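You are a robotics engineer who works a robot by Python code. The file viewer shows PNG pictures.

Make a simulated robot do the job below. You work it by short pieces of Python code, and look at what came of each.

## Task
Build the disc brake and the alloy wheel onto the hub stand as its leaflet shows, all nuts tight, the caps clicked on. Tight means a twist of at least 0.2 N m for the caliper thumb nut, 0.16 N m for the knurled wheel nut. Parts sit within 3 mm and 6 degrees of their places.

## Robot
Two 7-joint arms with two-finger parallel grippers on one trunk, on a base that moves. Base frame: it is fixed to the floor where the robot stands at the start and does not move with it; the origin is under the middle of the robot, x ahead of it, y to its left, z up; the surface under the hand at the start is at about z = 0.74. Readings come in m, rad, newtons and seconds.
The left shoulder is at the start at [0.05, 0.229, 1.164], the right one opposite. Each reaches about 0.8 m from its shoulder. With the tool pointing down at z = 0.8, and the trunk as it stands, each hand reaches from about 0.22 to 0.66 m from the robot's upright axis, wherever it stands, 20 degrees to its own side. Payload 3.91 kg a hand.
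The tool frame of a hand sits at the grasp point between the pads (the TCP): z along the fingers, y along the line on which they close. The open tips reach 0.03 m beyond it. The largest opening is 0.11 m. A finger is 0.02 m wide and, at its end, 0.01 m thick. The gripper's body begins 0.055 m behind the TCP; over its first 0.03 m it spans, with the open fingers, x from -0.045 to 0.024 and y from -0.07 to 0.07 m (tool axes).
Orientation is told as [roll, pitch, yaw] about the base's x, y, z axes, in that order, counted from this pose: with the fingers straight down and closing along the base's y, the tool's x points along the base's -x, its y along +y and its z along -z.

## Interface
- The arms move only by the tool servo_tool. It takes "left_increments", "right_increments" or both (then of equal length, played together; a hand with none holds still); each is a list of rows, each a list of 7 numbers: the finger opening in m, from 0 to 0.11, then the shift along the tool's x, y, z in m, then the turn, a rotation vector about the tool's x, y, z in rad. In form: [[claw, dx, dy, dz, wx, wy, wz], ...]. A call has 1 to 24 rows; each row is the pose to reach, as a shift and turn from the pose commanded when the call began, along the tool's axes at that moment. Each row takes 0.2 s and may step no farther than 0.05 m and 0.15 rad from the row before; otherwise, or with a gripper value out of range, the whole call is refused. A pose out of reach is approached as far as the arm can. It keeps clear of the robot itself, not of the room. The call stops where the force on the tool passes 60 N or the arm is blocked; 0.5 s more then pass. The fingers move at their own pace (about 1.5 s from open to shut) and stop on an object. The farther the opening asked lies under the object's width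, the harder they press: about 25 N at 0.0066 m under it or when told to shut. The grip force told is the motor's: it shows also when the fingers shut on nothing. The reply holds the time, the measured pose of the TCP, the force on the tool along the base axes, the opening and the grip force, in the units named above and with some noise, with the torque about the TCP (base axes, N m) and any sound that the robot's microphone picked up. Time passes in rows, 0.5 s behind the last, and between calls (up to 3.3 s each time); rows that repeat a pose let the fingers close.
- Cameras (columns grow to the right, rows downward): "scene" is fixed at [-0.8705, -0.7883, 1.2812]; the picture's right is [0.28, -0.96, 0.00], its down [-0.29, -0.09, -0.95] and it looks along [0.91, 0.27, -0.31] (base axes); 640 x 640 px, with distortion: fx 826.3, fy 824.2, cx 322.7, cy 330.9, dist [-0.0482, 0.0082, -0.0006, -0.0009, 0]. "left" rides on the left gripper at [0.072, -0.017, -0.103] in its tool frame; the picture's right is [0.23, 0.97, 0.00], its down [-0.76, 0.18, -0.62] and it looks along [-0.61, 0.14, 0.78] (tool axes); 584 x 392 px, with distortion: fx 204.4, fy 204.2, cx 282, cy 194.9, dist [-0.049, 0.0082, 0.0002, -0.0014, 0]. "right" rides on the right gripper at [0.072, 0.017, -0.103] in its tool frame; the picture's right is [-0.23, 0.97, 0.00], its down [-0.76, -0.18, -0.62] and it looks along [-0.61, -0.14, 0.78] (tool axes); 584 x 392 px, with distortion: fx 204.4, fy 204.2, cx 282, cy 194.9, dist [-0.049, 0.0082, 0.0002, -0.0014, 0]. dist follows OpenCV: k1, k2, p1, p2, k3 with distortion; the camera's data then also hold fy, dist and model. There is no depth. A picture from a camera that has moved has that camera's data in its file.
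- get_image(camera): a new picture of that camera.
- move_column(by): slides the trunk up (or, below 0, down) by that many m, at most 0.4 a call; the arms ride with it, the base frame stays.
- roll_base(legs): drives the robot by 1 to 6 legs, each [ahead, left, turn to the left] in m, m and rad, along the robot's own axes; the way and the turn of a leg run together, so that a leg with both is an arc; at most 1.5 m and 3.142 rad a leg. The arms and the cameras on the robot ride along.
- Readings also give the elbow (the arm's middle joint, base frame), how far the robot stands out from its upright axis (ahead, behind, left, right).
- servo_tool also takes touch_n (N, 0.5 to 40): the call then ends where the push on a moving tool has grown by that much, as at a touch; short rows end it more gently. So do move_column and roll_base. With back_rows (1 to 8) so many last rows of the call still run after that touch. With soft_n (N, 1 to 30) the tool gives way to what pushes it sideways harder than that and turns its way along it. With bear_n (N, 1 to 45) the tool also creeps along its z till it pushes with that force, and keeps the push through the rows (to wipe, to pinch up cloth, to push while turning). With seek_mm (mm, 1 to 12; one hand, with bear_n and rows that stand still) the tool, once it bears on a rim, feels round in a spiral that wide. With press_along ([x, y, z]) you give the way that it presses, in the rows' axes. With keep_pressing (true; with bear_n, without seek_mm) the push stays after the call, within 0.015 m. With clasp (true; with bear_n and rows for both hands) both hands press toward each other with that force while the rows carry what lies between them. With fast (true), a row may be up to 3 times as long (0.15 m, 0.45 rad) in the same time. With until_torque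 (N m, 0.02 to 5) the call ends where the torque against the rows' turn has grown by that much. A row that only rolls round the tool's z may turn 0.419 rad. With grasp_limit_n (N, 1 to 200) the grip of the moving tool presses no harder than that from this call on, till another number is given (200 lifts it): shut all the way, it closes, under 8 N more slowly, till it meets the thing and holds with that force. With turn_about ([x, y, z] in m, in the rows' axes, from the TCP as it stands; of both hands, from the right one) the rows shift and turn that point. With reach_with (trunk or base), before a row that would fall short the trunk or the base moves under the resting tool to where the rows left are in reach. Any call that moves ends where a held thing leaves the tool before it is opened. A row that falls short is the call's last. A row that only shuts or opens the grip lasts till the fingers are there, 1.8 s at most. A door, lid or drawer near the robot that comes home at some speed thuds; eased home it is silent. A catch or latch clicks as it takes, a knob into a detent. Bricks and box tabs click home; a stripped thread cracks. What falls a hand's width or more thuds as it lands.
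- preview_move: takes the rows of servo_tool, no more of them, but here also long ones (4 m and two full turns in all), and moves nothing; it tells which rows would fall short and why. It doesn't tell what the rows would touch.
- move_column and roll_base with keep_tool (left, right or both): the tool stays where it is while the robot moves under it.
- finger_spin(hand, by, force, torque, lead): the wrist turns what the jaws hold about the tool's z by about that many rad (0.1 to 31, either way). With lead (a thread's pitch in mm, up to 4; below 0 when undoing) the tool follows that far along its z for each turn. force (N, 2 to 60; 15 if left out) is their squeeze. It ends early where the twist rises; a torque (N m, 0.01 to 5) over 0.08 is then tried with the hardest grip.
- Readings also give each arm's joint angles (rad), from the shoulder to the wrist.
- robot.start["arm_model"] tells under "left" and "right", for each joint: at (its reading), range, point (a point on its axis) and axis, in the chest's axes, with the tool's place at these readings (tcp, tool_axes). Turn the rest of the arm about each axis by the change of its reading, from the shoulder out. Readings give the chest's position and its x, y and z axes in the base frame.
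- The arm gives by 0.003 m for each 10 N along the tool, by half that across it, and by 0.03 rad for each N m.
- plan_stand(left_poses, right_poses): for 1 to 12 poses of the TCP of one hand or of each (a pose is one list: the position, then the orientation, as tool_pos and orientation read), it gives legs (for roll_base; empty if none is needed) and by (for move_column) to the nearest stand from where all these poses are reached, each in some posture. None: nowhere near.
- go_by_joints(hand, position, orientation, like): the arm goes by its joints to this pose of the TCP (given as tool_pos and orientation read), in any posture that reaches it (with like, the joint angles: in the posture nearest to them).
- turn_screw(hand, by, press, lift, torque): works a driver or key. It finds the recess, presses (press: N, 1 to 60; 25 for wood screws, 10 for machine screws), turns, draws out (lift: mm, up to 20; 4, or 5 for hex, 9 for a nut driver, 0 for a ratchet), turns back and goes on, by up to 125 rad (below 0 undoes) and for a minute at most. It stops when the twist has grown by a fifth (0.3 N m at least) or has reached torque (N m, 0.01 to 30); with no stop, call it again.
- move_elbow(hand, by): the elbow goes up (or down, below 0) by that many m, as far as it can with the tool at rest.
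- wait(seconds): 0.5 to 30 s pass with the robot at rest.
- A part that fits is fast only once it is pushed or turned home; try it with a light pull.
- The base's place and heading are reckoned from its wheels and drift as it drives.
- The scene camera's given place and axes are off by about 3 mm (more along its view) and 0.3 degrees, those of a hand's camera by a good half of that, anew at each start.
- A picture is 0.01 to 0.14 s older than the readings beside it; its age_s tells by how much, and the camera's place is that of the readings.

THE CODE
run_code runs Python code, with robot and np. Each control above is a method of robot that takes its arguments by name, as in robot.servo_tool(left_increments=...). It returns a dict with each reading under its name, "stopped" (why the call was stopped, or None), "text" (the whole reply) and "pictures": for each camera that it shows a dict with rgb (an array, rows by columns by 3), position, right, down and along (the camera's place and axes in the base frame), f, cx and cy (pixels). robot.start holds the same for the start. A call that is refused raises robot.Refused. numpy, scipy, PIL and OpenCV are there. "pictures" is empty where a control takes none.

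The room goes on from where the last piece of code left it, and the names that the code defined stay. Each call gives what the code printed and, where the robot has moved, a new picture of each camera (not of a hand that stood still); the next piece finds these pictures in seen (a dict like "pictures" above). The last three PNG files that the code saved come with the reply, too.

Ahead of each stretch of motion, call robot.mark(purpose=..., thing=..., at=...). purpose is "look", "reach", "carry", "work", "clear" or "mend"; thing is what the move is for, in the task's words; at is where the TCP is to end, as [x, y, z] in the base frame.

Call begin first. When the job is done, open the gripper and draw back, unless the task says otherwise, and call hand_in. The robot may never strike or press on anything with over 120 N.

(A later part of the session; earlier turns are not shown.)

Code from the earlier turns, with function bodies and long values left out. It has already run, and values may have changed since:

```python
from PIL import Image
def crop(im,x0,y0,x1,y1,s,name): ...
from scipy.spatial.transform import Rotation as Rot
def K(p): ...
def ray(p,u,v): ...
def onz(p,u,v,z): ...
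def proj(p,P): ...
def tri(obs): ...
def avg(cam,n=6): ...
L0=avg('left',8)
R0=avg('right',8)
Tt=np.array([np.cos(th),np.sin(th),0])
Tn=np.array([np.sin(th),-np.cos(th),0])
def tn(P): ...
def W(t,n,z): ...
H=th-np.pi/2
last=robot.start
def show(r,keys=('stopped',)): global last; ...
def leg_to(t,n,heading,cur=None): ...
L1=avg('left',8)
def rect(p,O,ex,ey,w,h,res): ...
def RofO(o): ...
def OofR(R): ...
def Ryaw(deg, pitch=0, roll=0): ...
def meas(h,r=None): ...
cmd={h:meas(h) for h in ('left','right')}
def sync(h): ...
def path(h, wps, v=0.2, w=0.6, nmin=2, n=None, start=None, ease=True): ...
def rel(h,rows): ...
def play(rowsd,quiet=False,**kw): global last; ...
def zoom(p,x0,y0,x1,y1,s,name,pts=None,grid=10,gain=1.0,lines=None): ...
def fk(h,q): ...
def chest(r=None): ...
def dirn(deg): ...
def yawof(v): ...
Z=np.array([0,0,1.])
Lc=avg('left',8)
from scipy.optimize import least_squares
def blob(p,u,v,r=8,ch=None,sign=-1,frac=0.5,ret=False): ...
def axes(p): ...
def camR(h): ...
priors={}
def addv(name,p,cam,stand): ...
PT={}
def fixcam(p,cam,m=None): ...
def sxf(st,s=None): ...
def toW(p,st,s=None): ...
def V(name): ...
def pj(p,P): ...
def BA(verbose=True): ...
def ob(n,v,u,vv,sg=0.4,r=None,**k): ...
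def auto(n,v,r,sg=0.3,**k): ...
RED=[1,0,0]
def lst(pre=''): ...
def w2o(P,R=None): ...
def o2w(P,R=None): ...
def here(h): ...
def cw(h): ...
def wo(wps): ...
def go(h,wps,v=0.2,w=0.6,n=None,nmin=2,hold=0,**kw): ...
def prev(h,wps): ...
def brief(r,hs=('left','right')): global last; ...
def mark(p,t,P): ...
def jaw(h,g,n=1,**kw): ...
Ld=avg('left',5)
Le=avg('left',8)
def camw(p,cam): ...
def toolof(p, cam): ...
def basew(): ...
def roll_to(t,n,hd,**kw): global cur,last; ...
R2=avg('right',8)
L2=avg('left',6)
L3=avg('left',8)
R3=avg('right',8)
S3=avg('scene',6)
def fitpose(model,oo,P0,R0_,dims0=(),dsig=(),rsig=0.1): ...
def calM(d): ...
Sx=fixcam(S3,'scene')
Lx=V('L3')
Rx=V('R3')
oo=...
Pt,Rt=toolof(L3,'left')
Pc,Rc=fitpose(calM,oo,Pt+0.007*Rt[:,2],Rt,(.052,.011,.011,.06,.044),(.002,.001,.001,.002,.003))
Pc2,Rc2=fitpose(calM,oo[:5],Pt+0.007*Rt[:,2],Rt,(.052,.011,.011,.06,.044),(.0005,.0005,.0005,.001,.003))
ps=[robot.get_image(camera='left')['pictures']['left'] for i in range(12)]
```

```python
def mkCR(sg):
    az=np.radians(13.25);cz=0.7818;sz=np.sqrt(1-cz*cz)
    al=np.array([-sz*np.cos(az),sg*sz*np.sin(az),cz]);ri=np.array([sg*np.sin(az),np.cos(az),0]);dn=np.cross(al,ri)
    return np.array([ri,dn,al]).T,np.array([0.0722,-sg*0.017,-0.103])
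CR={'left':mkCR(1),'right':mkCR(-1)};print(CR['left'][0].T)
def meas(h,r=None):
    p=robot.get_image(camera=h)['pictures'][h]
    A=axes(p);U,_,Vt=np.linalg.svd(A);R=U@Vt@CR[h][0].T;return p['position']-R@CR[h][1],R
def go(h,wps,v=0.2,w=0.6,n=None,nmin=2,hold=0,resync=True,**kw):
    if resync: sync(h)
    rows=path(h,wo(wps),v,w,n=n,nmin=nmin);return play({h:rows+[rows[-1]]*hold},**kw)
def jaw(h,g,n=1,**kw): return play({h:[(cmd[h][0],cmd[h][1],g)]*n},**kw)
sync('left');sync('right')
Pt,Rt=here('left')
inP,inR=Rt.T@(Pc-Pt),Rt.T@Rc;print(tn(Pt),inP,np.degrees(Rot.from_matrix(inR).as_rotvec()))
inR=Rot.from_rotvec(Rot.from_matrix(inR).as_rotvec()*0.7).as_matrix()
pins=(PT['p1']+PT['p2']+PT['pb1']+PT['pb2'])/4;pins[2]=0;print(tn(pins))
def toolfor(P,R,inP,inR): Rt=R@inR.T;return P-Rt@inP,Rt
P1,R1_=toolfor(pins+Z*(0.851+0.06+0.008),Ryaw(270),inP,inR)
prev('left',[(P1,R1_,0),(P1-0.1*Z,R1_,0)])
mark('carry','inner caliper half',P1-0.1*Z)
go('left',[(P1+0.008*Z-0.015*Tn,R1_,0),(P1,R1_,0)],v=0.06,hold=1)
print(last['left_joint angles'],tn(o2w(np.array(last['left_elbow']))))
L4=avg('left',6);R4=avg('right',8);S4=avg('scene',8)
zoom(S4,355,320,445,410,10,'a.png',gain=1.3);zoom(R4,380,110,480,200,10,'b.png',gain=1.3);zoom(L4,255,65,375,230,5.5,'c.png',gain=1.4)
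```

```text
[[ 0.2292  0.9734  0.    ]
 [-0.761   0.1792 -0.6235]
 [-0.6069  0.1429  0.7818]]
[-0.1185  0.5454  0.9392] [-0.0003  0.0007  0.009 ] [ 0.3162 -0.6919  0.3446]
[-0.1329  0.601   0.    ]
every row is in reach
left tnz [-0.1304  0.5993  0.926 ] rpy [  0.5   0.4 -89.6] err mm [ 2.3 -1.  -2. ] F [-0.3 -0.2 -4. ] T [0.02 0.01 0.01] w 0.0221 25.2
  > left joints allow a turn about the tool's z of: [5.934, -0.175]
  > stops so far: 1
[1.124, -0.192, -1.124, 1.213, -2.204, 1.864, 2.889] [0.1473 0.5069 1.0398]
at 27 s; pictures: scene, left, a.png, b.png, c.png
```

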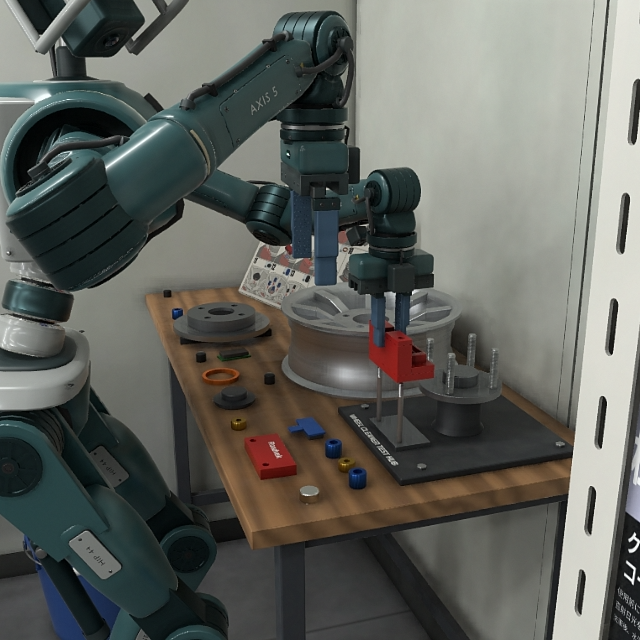

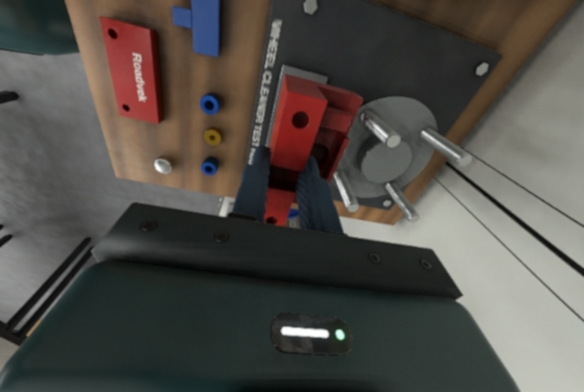

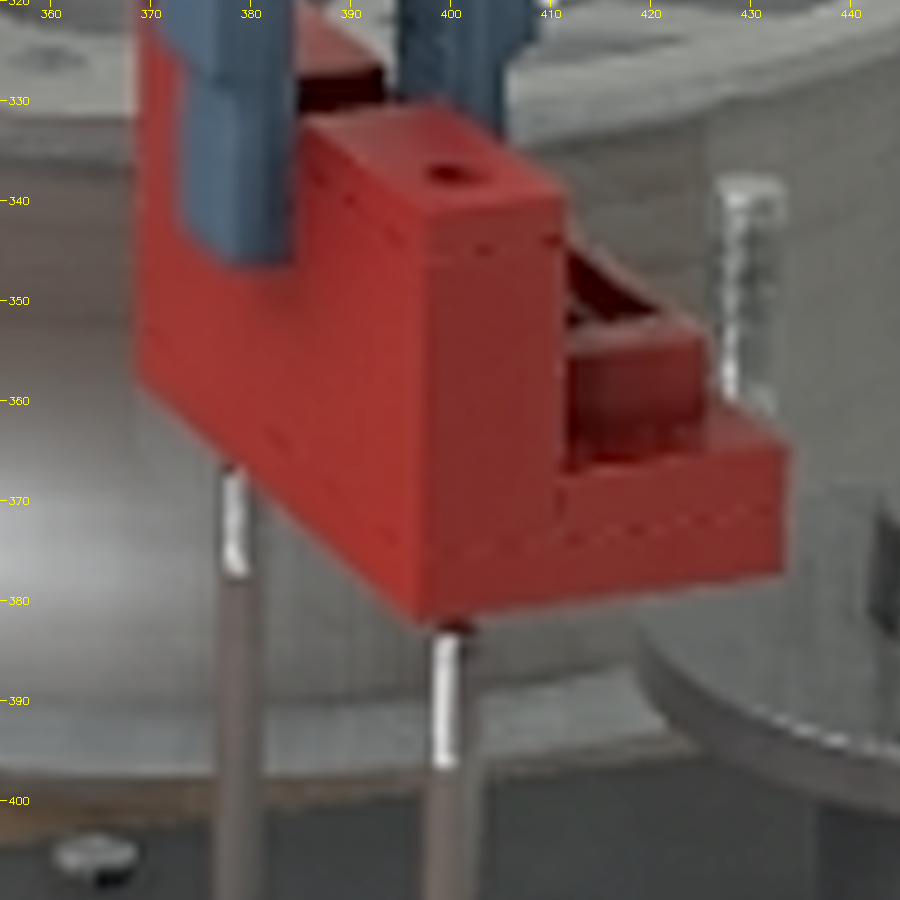

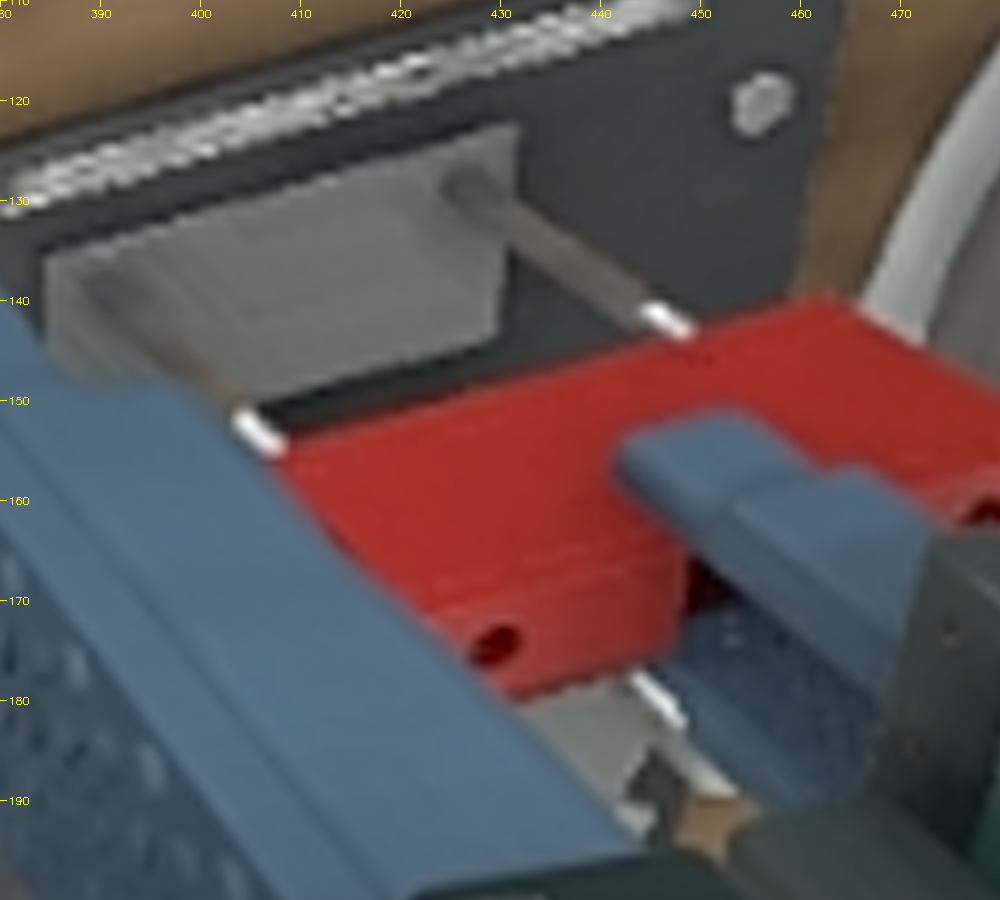

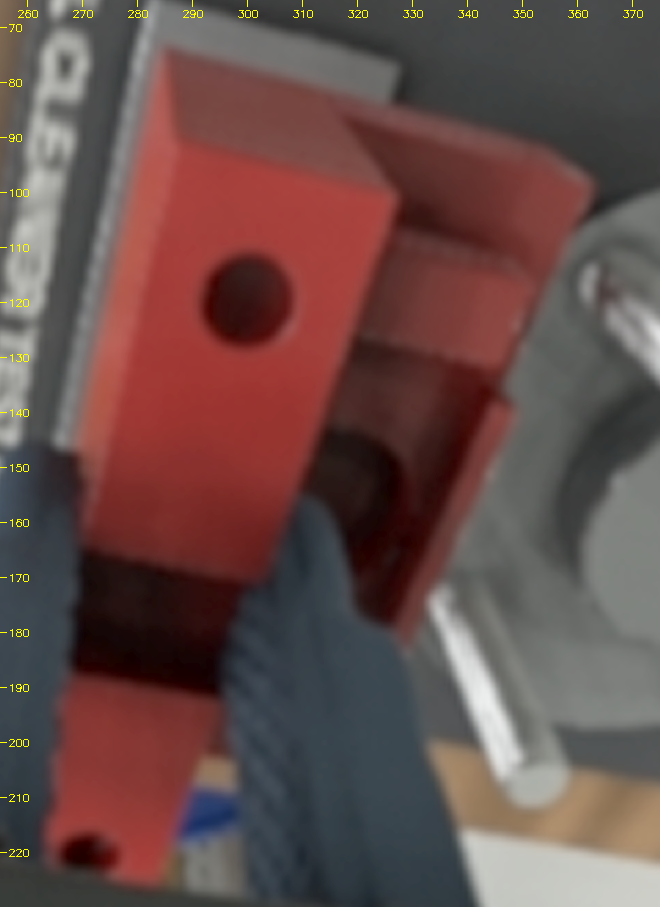

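```python
Sx=fixcam(S4,'scene');Lx=camw(L4,'left');Rx=camw(R4,'right')
oo=[('h1',Lx,*blob(L4,299.7,119.6,14,ch=RED)),('h2',Lx,271,220.2),('tb1',Lx,287.3,90.2),('tf1',Lx,327.5,100.5),('bb1',Lx,284.7,73.5),
('h2',Sx,399.9,337.3),('tb2',Sx,397.7,340.8),('tf2',Sx,411.7,339),('bb2',Sx,396.7,382.5),('sb2',Sx,433.6,377),('bb1',Sx,368.3,358),
('h2',Rx,429.3,174.5),('h1',Rx,478.3,161.8),('bb1',Rx,462.5,139)]
Pt,Rt=here('left')
Pc,Rc=fitpose(calM,oo,Pt+Rt@inP,Rt,(.0527,.0108,.0111,.0602,.0455),(.0005,.0005,.0005,.0005,.001))
print(Rt.T@(Pc-Pt),np.degrees(Rot.from_matrix(Rt.T@Rc).as_rotvec()),tn(Pc),np.degrees(OofR(Rc)-[0,0,H]))
for sx in(1,-1):print(tn(Pc+Rc@np.array([.04*sx,0,.06])))
print(pj(Rx,PT['pb1']),pj(Rx,PT['pb2']),pj(Rx,PT['bolt1']))
```

```text
res [ 0.3 -0.4 -0.4  0.8 -0.3 -0.3 -0.1  0.1 -0.1 -0.   1.   0.3 -0.1  0.3  0.3  0.5 -0.1 -0.3 -0.1  0.4  0.7  0.1  0.4  0.2  0.1 -0.   0.3  0.5] dims [0.0526 0.0104 0.0111 0.0603 0.046 ]
[-0.      0.0007  0.0082] [ 0.3689 -0.7018  0.175 ] [-0.1304  0.6001  0.9178] [  0.1078  -0.2807 -89.7309]
[-0.0907  0.6     0.8577]
[-0.1707  0.6004  0.858 ]
[425.651  128.2741] [390.3888 138.6466] [456.1147 120.3239]
at 27 s; pictures: none, as the robot has not moved
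```

```python
Pt,Rt=here('left')
d=W(-0.0022,0.0009,0)
go('left',[(Pt+d-0.002*Z,Rt,0),(Pt+d-0.03*Z,Rt,0)],v=0.025,touch_n=5)
```

```text
left tnz [-0.132   0.5977  0.8961] rpy [  0.3   0.3 -89.6] err mm [ 0.6 -2.5  0.1] F [ 0.  -1.4 -2.6] T [ 0.09 -0.   -0.07] w 0.0221 25.0
  > left joints allow a turn about the tool's z of: [5.934, -0.175]
  > stops so far: 1
at 29 s; pictures: scene, left
```

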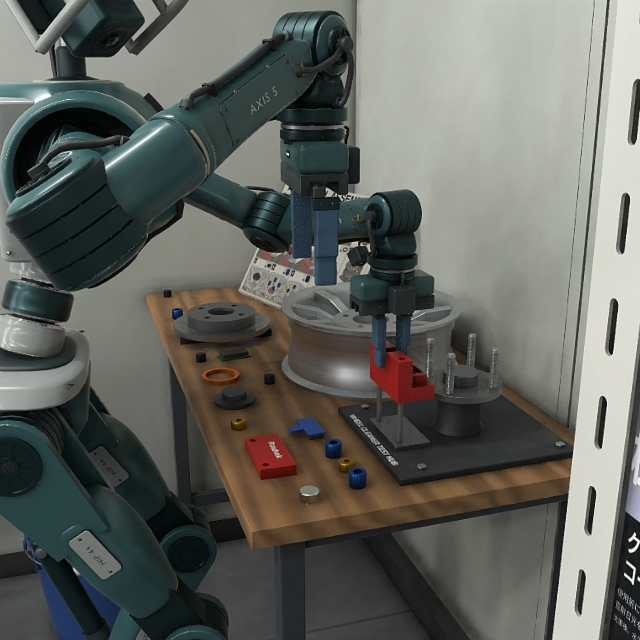

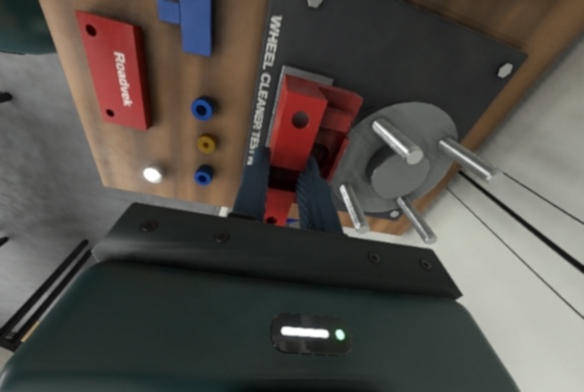

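```python
Pt,Rt=cw('left')
Pe=Pt-0.0006*Tn;Pe[2]=0.824
go('left',[(Pe,Rt,0)],v=0.04,resync=False,touch_n=9)
L5=avg('left',4);print(blob(L5,300,120,14,ch=RED,ret=True))
```

```text
left tnz [-0.133   0.5985  0.8291] rpy [  0.6   0.3 -89.6] err mm [0. 0. 0.] F [ 1.2  0.4 -0.6] T [ 0.09 -0.05 -0.01] w 0.0221 24.7
  > left joints allow a turn about the tool's z of: [5.934, -0.349]
  > stops so far: 1
  > stopped in row 11 (left hand): the force on the tool changed by as much as was asked; the commanded pose now lies on the row's line, as far along as the tool got
STOPPED stopped in row 11 (left hand): the force on the tool changed by as much as was asked; the commanded pose now lies on the row's line, as far along as the tool got
((np.float64(301.59313131611606), np.float64(118.82489214585426)), np.float64(9.173775109071036))
at 33 s; pictures: scene, left
```

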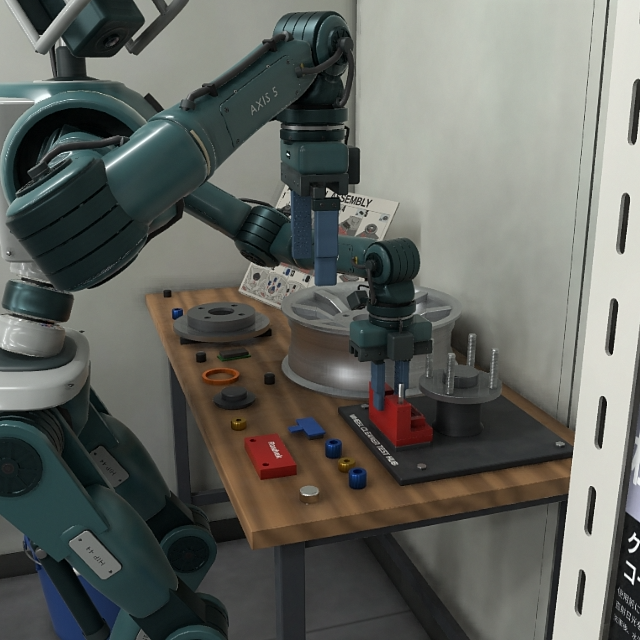

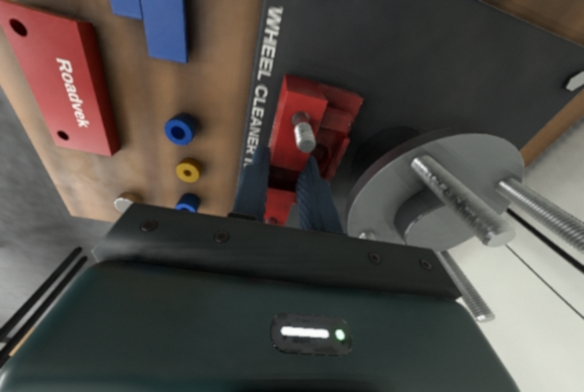

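```python
S5=avg('scene',8);R5=avg('right',8)
a=zoom(Lc,270,60,350,190,7.5,None,gain=1.6);b=zoom(Ld,295,80,375,210,7.5,None,gain=1.6);Image.fromarray(np.hstack([a,b])).save('a.png')
a=zoom(S5,290,475,330,510,14,None,gain=1.2);b=zoom(S5,212,335,256,370,14,None,gain=1.3);c=zoom(R2,325,60,365,95,14,None);d=zoom(L2,395,143,439,182,14,None,gain=1.5)
Image.fromarray(np.vstack([np.hstack([a,b]),np.hstack([c,d[:c.shape[0]]])])).save('b.png')
zoom(S5,360,380,450,455,12,'c.png',gain=1.4)
```

```text
at 33 s; pictures: a.png, b.png, c.png
```

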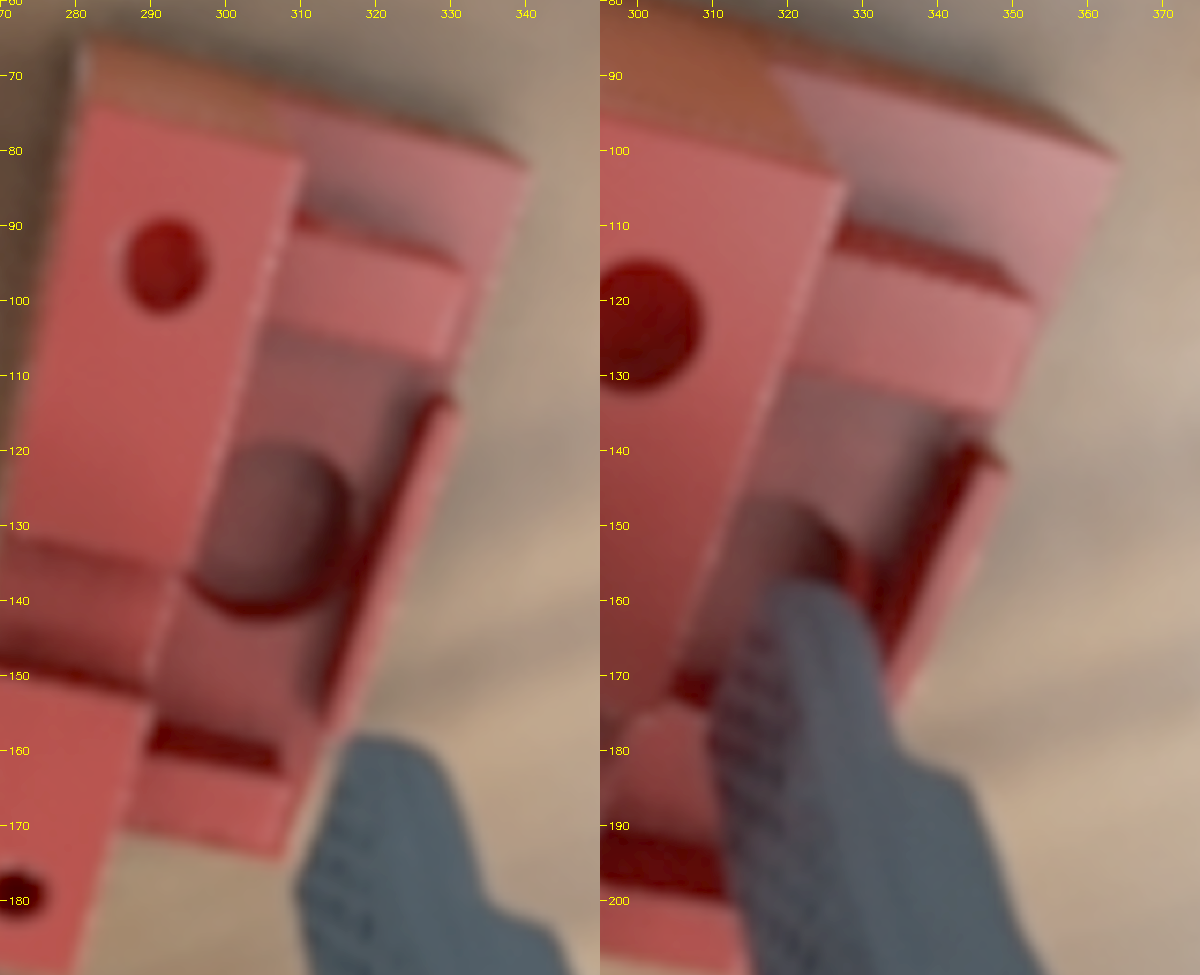

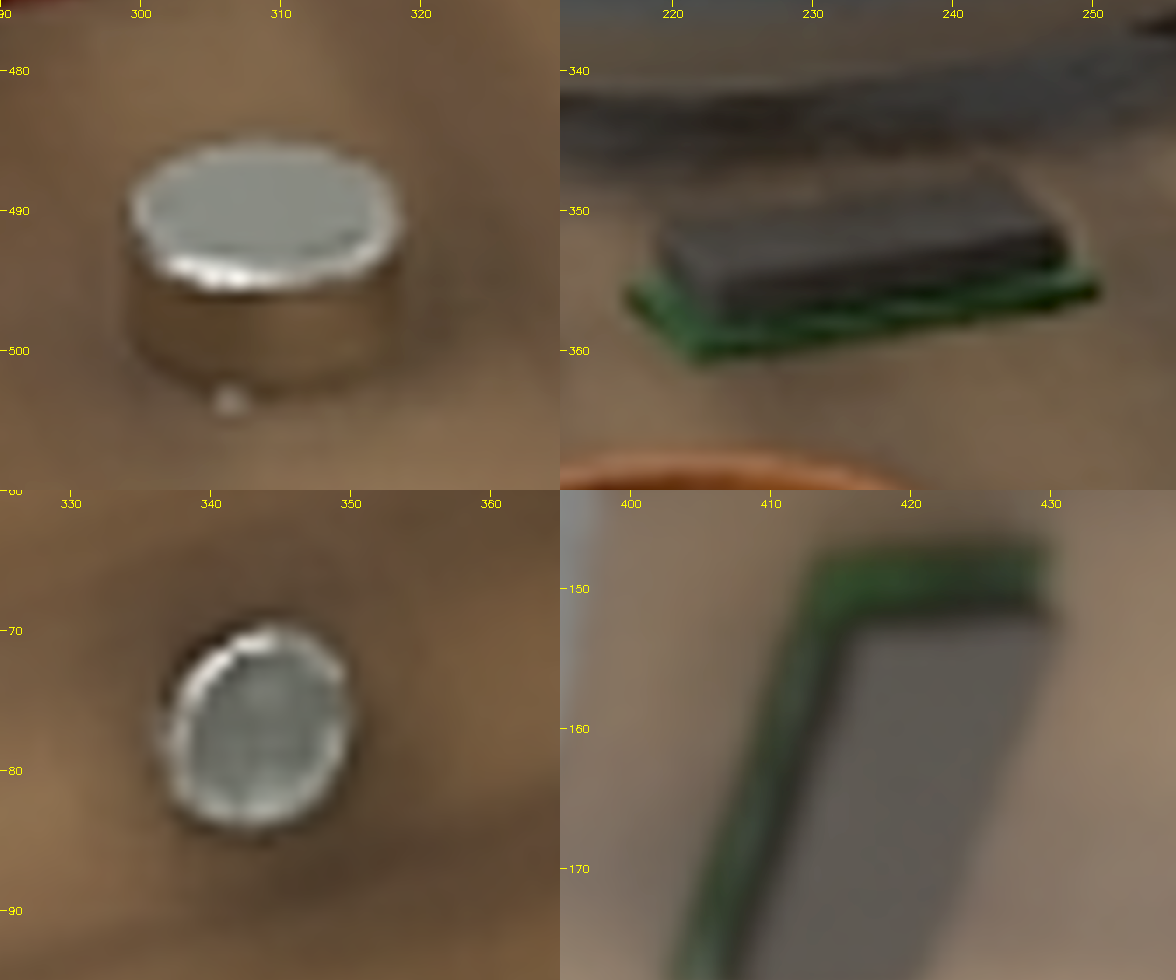

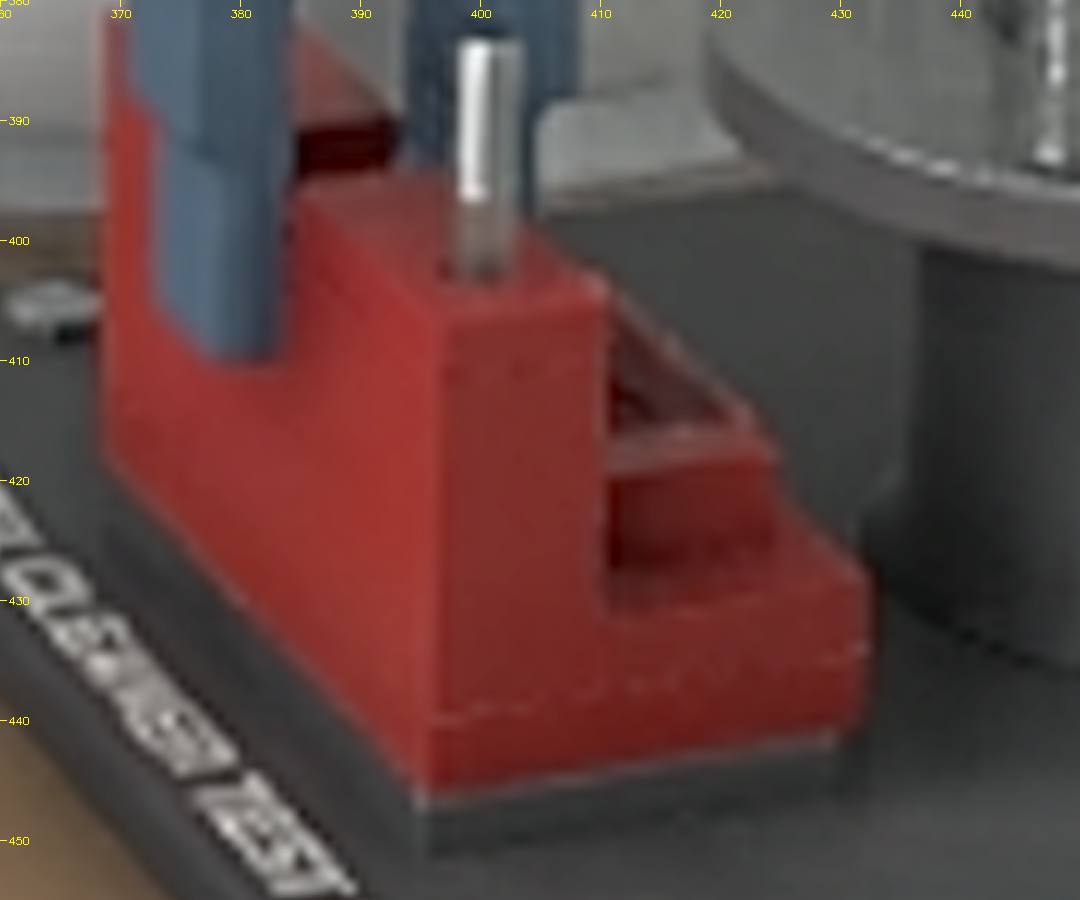

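```python
c0=(PT['ch1']+PT['ch2'])/2;c0[2]=0.74;ax=(PT['ch1']-PT['ch2']);ax[2]=0;ax/=np.linalg.norm(ax);ay=dirn(yawof(-ax)+90)
def cl(P): return np.round(np.array([(P-c0)@ax,(P-c0)@ay,P[2]-0.74])*1000,1)
A_,B_,C_=V('Lc'),V('Ld'),V('L1')
for n,a,b,c in [('shelfcorner',(341,82),(364.6,101),(417.5,91.5)),('rib1out',(332,96),(353,120.3),(428.5,92)),('rib1in',(329,108.5),(347.5,135.7),(435,88.3)),('lipcorner',(331.3,114),(349.8,142.5),(436,84.5)),('rib2in',(308,163.3),None,(473,64.5)),('rib2out',(307.5,174.8),None,(480.3,60))]:
    oo=[(A_,*a),(C_,*c)]+([(B_,*b)] if b else []);P,e=tri(oo);print(n,cl(P),e)
for u,v in[(307,119),(317,129),(305,142.5),(296,138),(314,122),(313,139.5)]:print('bore',cl(onz(A_,u,v,0.761)))
for u,v in[(443,87),(456,74.5),(458.3,80),(452,88.5)]:print('bore',cl(onz(C_,u,v,0.761)))
print('lip in',cl(onz(A_,328,113,0.768)),cl(onz(B_,346,141,0.768)),'notch',cl(onz(A_,282,134,0.8)),cl(onz(A_,280,151,0.8)),cl(onz(A_,280,148,0.793)))
Sx=V('S0')
ps,e=tri([(Sx,308.8,490.2),(V('R2'),343.7,76.8)]);print('piston',tn(ps),e,np.linalg.norm(onz(Sx,299.2,490.5,ps[2])-onz(Sx,318.6,490.5,ps[2])))
for u,v in[(216.5,355.3),(221.3,359.7),(250.5,355)]:print('plate',tn(onz(Sx,u,v,0.7425)))
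for u,v in[(218.7,351),(223,354.8),(248.3,351.5),(243,347.8)]:print('lining',tn(onz(Sx,u,v,0.75)))
print(tri([(Sx,248.3,351.5),(V('L2'),430.5,151.7)])[0]@np.array([Tt,Tn,Z]).T,tri([(Sx,243,347.8),(V('L2'),416,152.8)])[0]@np.array([Tt,Tn,Z]).T)
a=zoom(L2,395,143,439,187,14,None,gain=1.5);b=zoom(L1,212,0,256,44,14,None,gain=1.5);Image.fromarray(np.hstack([a,b])).save('a.png')
```

```text
shelfcorner [52.4 45.3 19.8] [array([1.2, 0.8]), array([0.1, 0. ]), array([-1.3, -1.2])]
rib1out [40.9 38.5 31.2] [array([1.2, 0.9]), array([0.1, 0.1]), array([-1.3, -1.2])]
rib1in [30.5 38.9 33.1] [array([0.9, 0.6]), array([0.1, 0.1]), array([-1. , -0.9])]
lipcorner [26.  43.2 31.4] [array([0.9, 0.3]), array([ 0.4, -0.1]), array([-0.8, -1.4])]
rib2in [-31.6  37.2  30.7] [array([-0.1,  1. ]), array([-0.8,  0.4])]
rib2out [-41.5  39.5  35.7] [array([ 0.1, -0.4]), array([ 0.3, -0.1])]
bore [13.2 23.3 21. ]
bore [ 5.7 36.5 21. ]
bore [-11.6  28.7  21. ]
bore [-8.9 17.9 21. ]
bore [11.9 31.2 21. ]
bore [-6.3 36.1 21. ]
bore [12.7 25.5 21. ]
bore [-11.2  32.8  21. ]
bore [-12.7  20.9  21. ]
bore [-0.2 12.7 21. ]
lip in [25.4 39.9 28. ] [24.4 42.5 28. ] notch [ 7.5 -1.2 60. ] [-8.5  0.6 60. ] [-8.9  0.7 53. ]
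piston [-0.2569  0.4389  0.7536] [array([-0.2,  0.1]), array([0. , 0.2])] 0.02510023134446404
plate [0.3236 0.4312 0.7425]
plate [0.2962 0.4351 0.7425]
plate [0.3048 0.4939 0.7425]
lining [0.3259 0.4362 0.75  ]
lining [0.3018 0.4398 0.75  ]
lining [0.3052 0.4899 0.75  ]
lining [0.3296 0.485  0.75  ]
[0.3051 0.4892 0.7502] [0.328  0.4848 0.7505]
at 33 s; pictures: a.png
```

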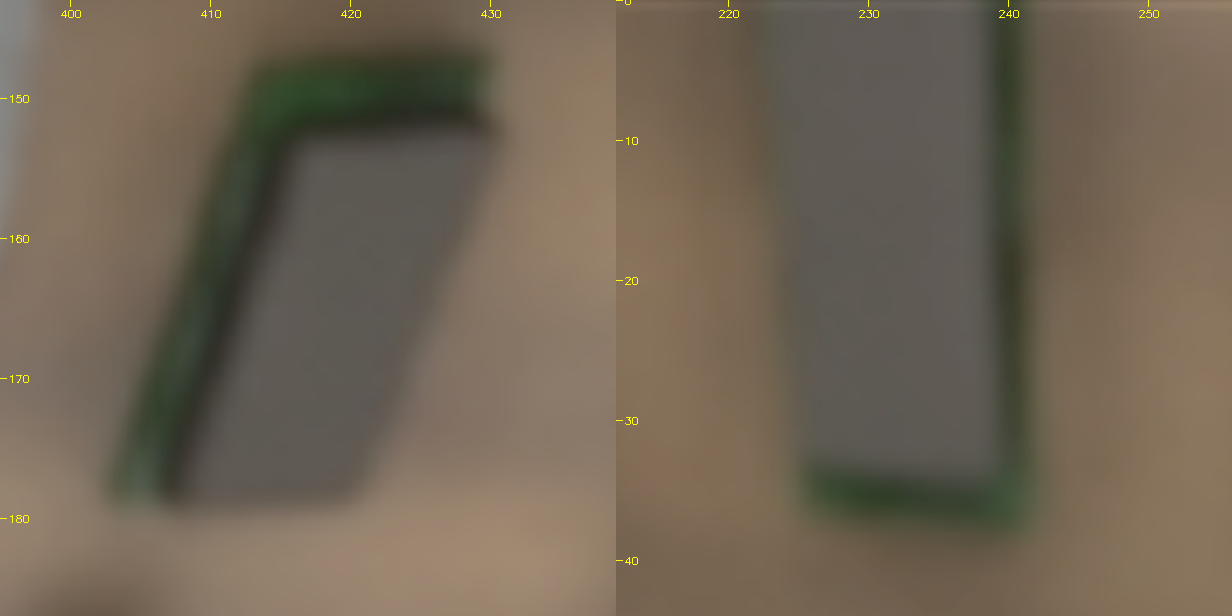

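```python
Sx=V('S0');d=ray(Sx,378.5,410.2);Pt,Rt=here('left')
print('tip z',Sx['position']+d*((Pt@Tt-0.01-Sx['position']@Tt)/(d@Tt)),Pt[2])
def go2(wl,wr,v=0.2,w=0.6,hold=0,n=None,**kw):
    sync('left');sync('right')
    N=n or max(len(path('left',wo(wl),v,w)),len(path('right',wo(wr),v,w)))
    a=path('left',wo(wl),v,w,n=N);b=path('right',wo(wr),v,w,n=N)
    return play({'left':a+[a[-1]]*hold,'right':b+[b[-1]]*hold},**kw)
mark('clear','inner caliper half',Pt+0.08*Z)
jaw('left',0.04,quiet=True)
Pr,Rr=here('right')
go2([(Pt+0.08*Z,Rt,0.04)],[(W(-0.35,0.41,1.03),Ryaw(-4,1),0.04)],v=0.12)
L6=avg('left',8);addv('L6',L6,'left',2)
zoom(V('L6'),230,50,480,235,5,'a.png',gain=1.5,pts=[PT[k] for k in('p1','p2','s1','s2','s3','s4','hub','bC','g2')])
```

```text
tip z [ 0.2069 -0.5607  0.8001] 0.829100587095662
left tnz [-0.1314  0.5999  0.9088] rpy [  0.5   0.4 -89.5] err mm [ 1.6  1.4 -0.3] F [-0.3 -1.  -0.2] T [0.04 0.   0.  ] w 0.0397 0.0
right tnz [-0.3505  0.4082  1.0305] rpy [-0.2 -1.1 -3.8] err mm [-0.5 -1.8  0.5] F [ 1.2  0.8 -0.4] T [-0.03  0.01 -0.01] w 0.0406 0.1
  > left joints allow a turn about the tool's z of: [5.934, -0.175]
  > right joints allow a turn about the tool's z of: [2.269, -3.665]
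  > stops so far: 1
at 35 s; pictures: scene, right, left, a.png
```

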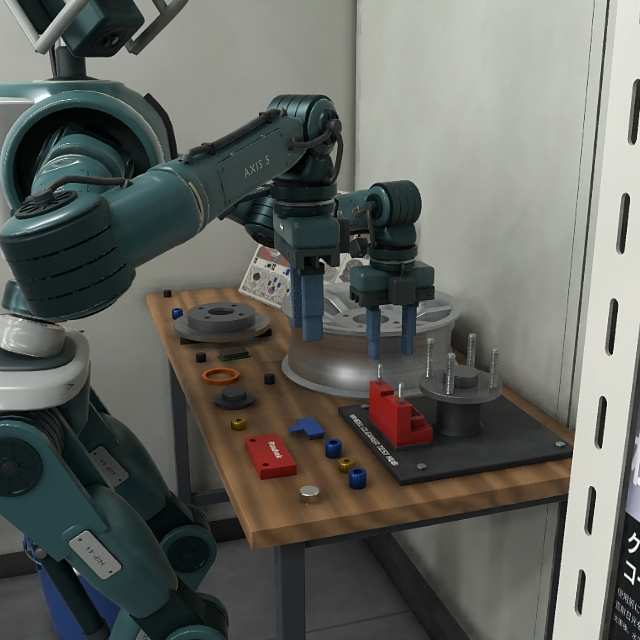

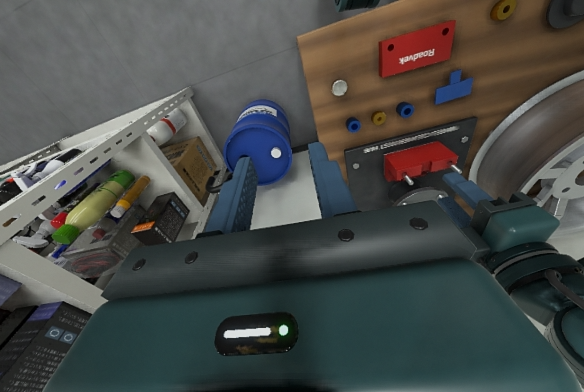

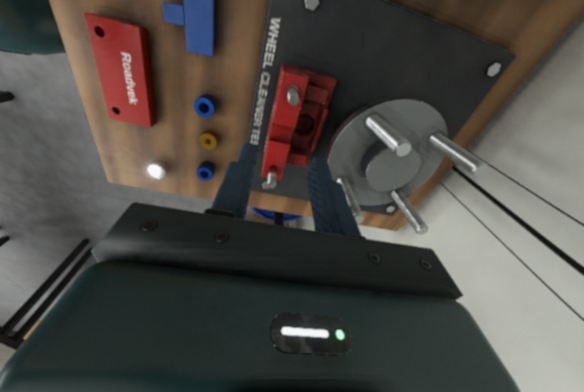

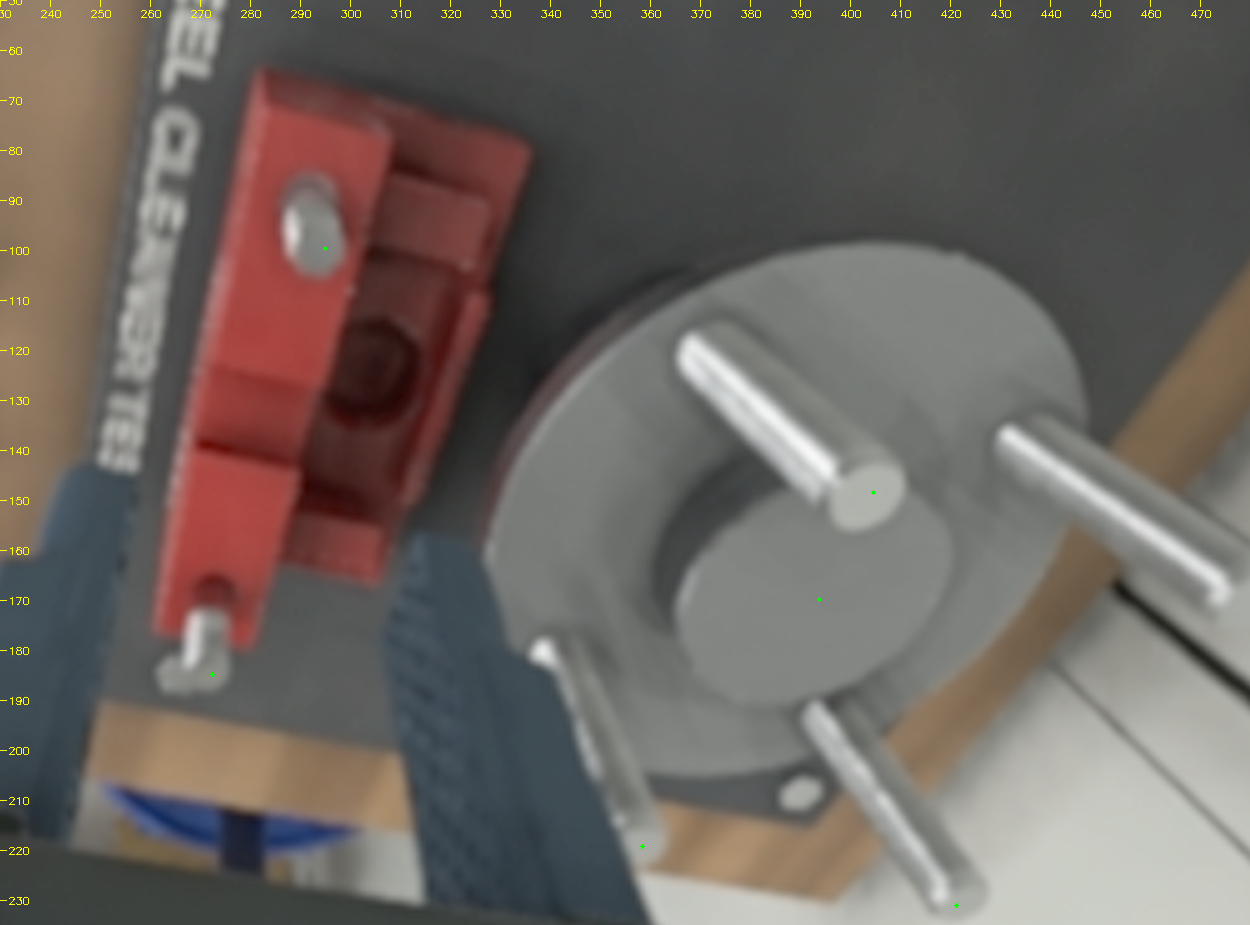

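```python
R6=avg('right',8);addv('R6',R6,'right',2)
ob('p1','L6',293.3,99.8,.5);ob('p2','L6',271.4,184.6,.6);ob('s1','L6',403.6,149.4,.5);ob('s3','L6',421.6,228.6,.8);ob('hub','L6',393.3,169.5,.8);ob('bolt3','L6',390.3,208.7,.5)
auto('bC','L6',8,ch=[0,0,1]);auto('g2','L6',5,ch=RED);auto('bC','R6',6,ch=[0,0,1]);auto('g2','R6',4,ch=RED);auto('g1','R6',6,ch=RED)
ob('pis','S0',308.8,490.2,.4);ob('pis','R2',343.7,76.8,.4);ob('pis','R6',339.5,87.5,.4,11,sign=1,ch=[0,0,1])
ob('bore','L6',303.2,124.7,.5);priors['bore']=lambda P:(P('bore')[2]-0.7805)/0.0003
BA();lst('p');lst('bore');lst('s');lst('hub')
pis=PT['pis'].copy();pad=W(0.3155,0.4625,0.75)
mark('reach','piston',pis+0.023*Z)
go2([(W(0.0,0.53,0.93),Ryaw(235),0.062),(W(0.16,0.48,0.92),Ryaw(165),0.062),(pad+0.085*Z,Ryaw(96),0.062)],[(W(-0.28,0.43,0.92),Ryaw(0,3),0.036),(pis+0.07*Z,Ryaw(0,3),0.036)],v=0.25,w=0.66,hold=1)
R7=avg('right',8);L7=avg('left',8);addv('R7',R7,'right',2);addv('L7',L7,'left',2)
zoom(V('R7'),210,70,350,200,7,'a.png',gain=1.2,pts=[pis]);zoom(V('L7'),220,70,370,200,7,'b.png',gain=1.3,pts=[pad])
```

```text
bC L6 [204.2 107.7] [203.5 107.7]
g2 L6 [208.3 141.2] [207.6 141.2]
bC R6 [406.6 111.5] [406.8 111. ]
g2 R6 [378.8 118.8] [379.  118.6]
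g1 R6 [504.7  10.1] [505.8   8.9]
cost 42.2 {'left': [0.1, -1.1, -0.7, -2.5, 0.1, 0.2], 'right': [0.1, 1.2, -0.8, 1.1, 0.2, 1.2], 'scene': [-0.1, 1.0, -4.0, -3.7, 0.8, 2.7]} {0: [0.0, 0.0, 0.0], 1: [0.7, -1.1, -12.8], 2: [0.3, -1.8, -14.0]}
{'R0': [('s3', [0.9, 0.5])], 'L1': [('lBL', [-0.5, -1.3])], 'Lb': [('lBL', [0.8, 0.7])], 'Lc': [('d2', [-0.0, 0.7])], 'L6': [('s3', [-0.2, 0.9])]}
p1 [-0.0931  0.6007  0.8507]
p2 [-0.1726  0.601   0.851 ]
pb1 [-0.0932  0.6006  0.7594]
pb2 [-0.1733  0.6011  0.7598]
pis [-0.2573  0.4388  0.754 ]
bore [-0.1314  0.6271  0.7805]
s1 [-0.0979  0.6797  0.8843]
s2 [-0.1682  0.6798  0.8842]
s3 [-0.1684  0.7494  0.8829]
s4 [-0.0982  0.7495  0.8845]
hub [-0.1333  0.7156  0.8413]
left tnz [0.3156 0.4595 0.8359] rpy [-0.1 -0.1 96.1] err mm [ 0.1 -3.   0.9] F [0.6 0.  0.4] T [-0.02  0.01  0.02] w 0.0617 0.1
right tnz [-0.2566  0.4404  0.8253] rpy [ 0.1 -2.9  0.1] err mm [0.7 1.7 1.3] F [ 0.4 -0.7  0. ] T [ 0.01 -0.01  0.03] w 0.0357 0.1
  > left joints allow a turn about the tool's z of: [2.618, -3.316]
  > right joints allow a turn about the tool's z of: [1.571, -4.538]
  > stops so far: 1
at 41 s; pictures: scene, right, left, a.png, b.png
```

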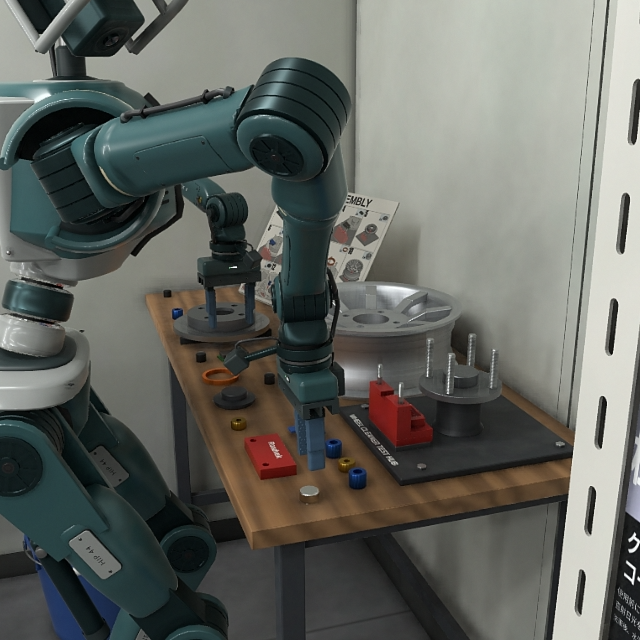

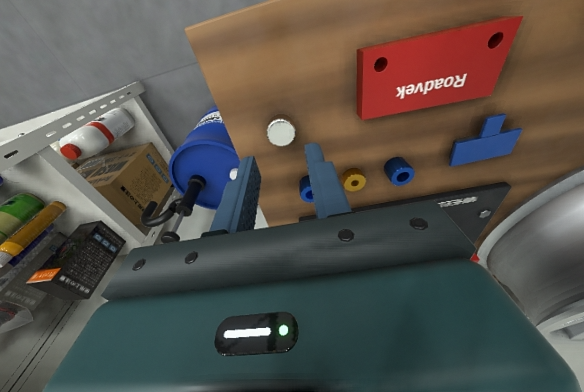

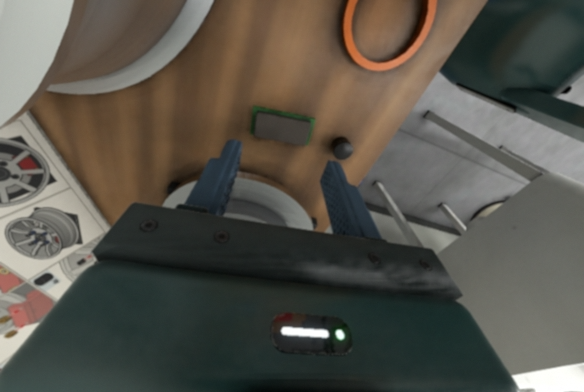

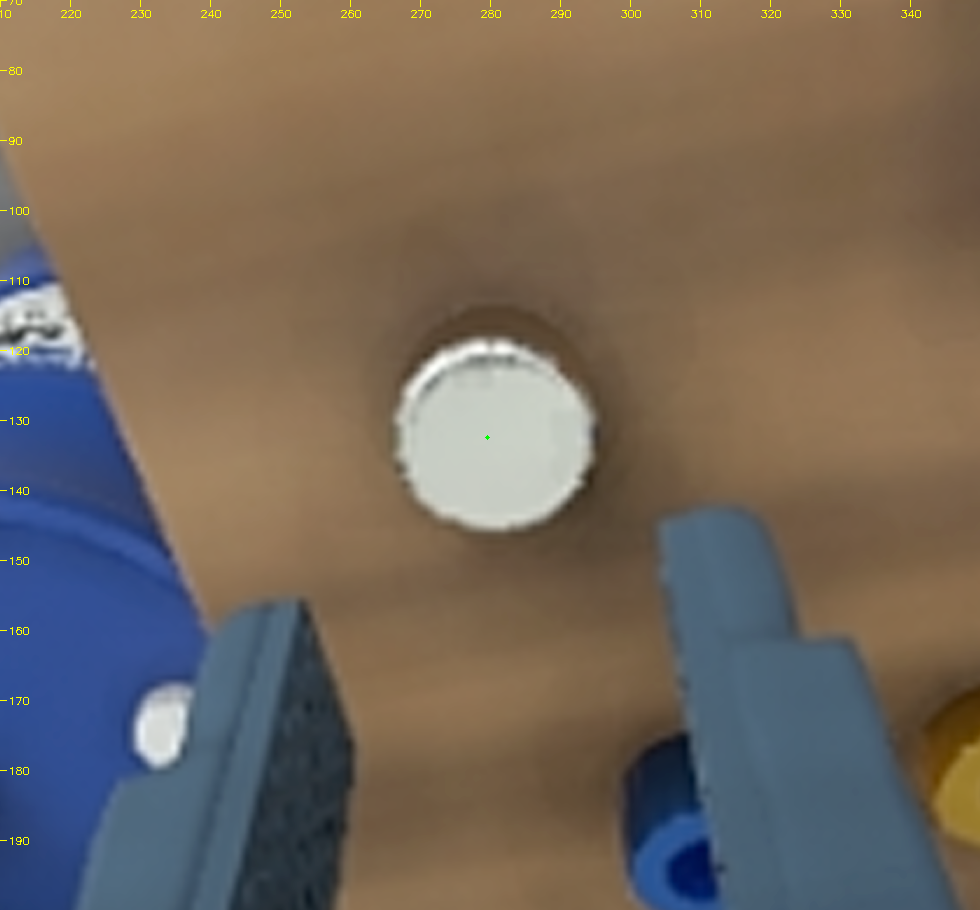

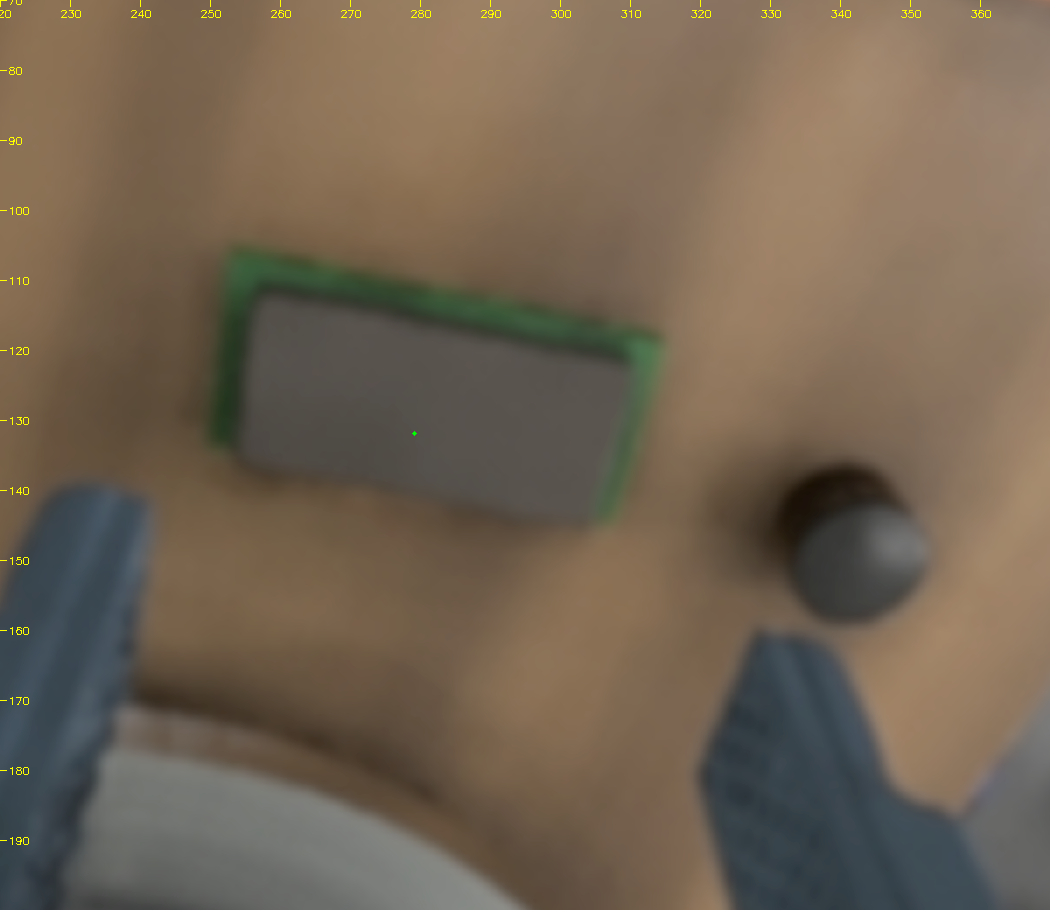

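```python
ob('pis','R7',280.7,133.2,.4);auto('g2','R7',7,ch=RED);auto('bC','R7',9,ch=[0,0,1])
BA();lst('pis')
for n,(u,v),z in [('l1',(256.5,112.3),.7503),('l2',(310.3,122),.7503),('l3',(305,145),.7503),('l4',(253.8,136.3),.7503),('p1',(252.7,105.7),.743),('p2',(315,118.3),.743),('p3',(307.5,144.7),.743),('p4',(249.5,133.7),.743)]:print(n,tn(onz(V('L7'),u,v,z)))
pis=PT['pis'].copy()
def tipat(P,R): return P-0.0295*R[:,2]
Rp=Ryaw(0,3)
T=pis+0.001*Tn;T[2]=0.7468
mark('reach','piston',tipat(T,Rp))
go('right',[(tipat(T,Rp)+0.02*Z,Rp,0.036),(tipat(T,Rp),Rp,0.036)],v=0.07,hold=1)
R8=avg('right',6)
Pt,Rt=here('right');print('tip',tn(Pt+0.0295*Rt[:,2]))
zoom(camw(R8,'right'),220,100,350,220,7,'a.png',gain=1.2,pts=[pis])
```

```text
g2 R7 [354.4 182.4] [354.4 182.7]
bC R7 [402.3 176.4] [402.4 176.4]
cost 43.7 {'left': [0.1, -1.1, -0.8, -2.5, 0.0, 0.2], 'right': [-0.0, 0.9, -1.0, 0.6, 0.1, 1.5], 'scene': [-0.2, 1.1, -3.9, -3.6, 0.9, 2.9]} {0: [0.0, 0.0, 0.0], 1: [0.7, -1.1, -13.1], 2: [0.3, -1.7, -14.4]}
{'R0': [('s3', [0.9, 0.5])], 'L1': [('lBL', [-0.5, -1.3])], 'Lb': [('lBL', [0.8, 0.7])], 'Lc': [('d2', [-0.0, 0.7])], 'L6': [('s3', [-0.3, 0.9])]}
pis [-0.2568  0.439   0.7537]
l1 [0.3048 0.4877 0.7503]
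l2 [0.2968 0.4385 0.7503]
l3 [0.3196 0.4341 0.7503]
l4 [0.3276 0.4842 0.7503]
p1 [0.3025 0.4926 0.743 ]
p2 [0.2941 0.4339 0.743 ]
p3 [0.3213 0.4298 0.743 ]
p4 [0.3296 0.489  0.743 ]
right tnz [-0.2591  0.4368  0.7926] rpy [-0.  -2.9  0. ] err mm [0. 0. 0.] F [ 0.2  0.2 -0.9] T [-0.02 -0.   -0.03] w 0.0357 0.0
  > right hand out of reach, approached as far as the arm can: row 4 (row 4: joint 1, 2 at its end (1 is at the shoulder); short by 0.012 m and 0.0 rad)
  > right joints allow a turn about the tool's z of: [1.222, -4.712]
  > stops so far: 1
tip [-0.2591  0.4383  0.7632]
at 42 s; pictures: scene, right, a.png
```

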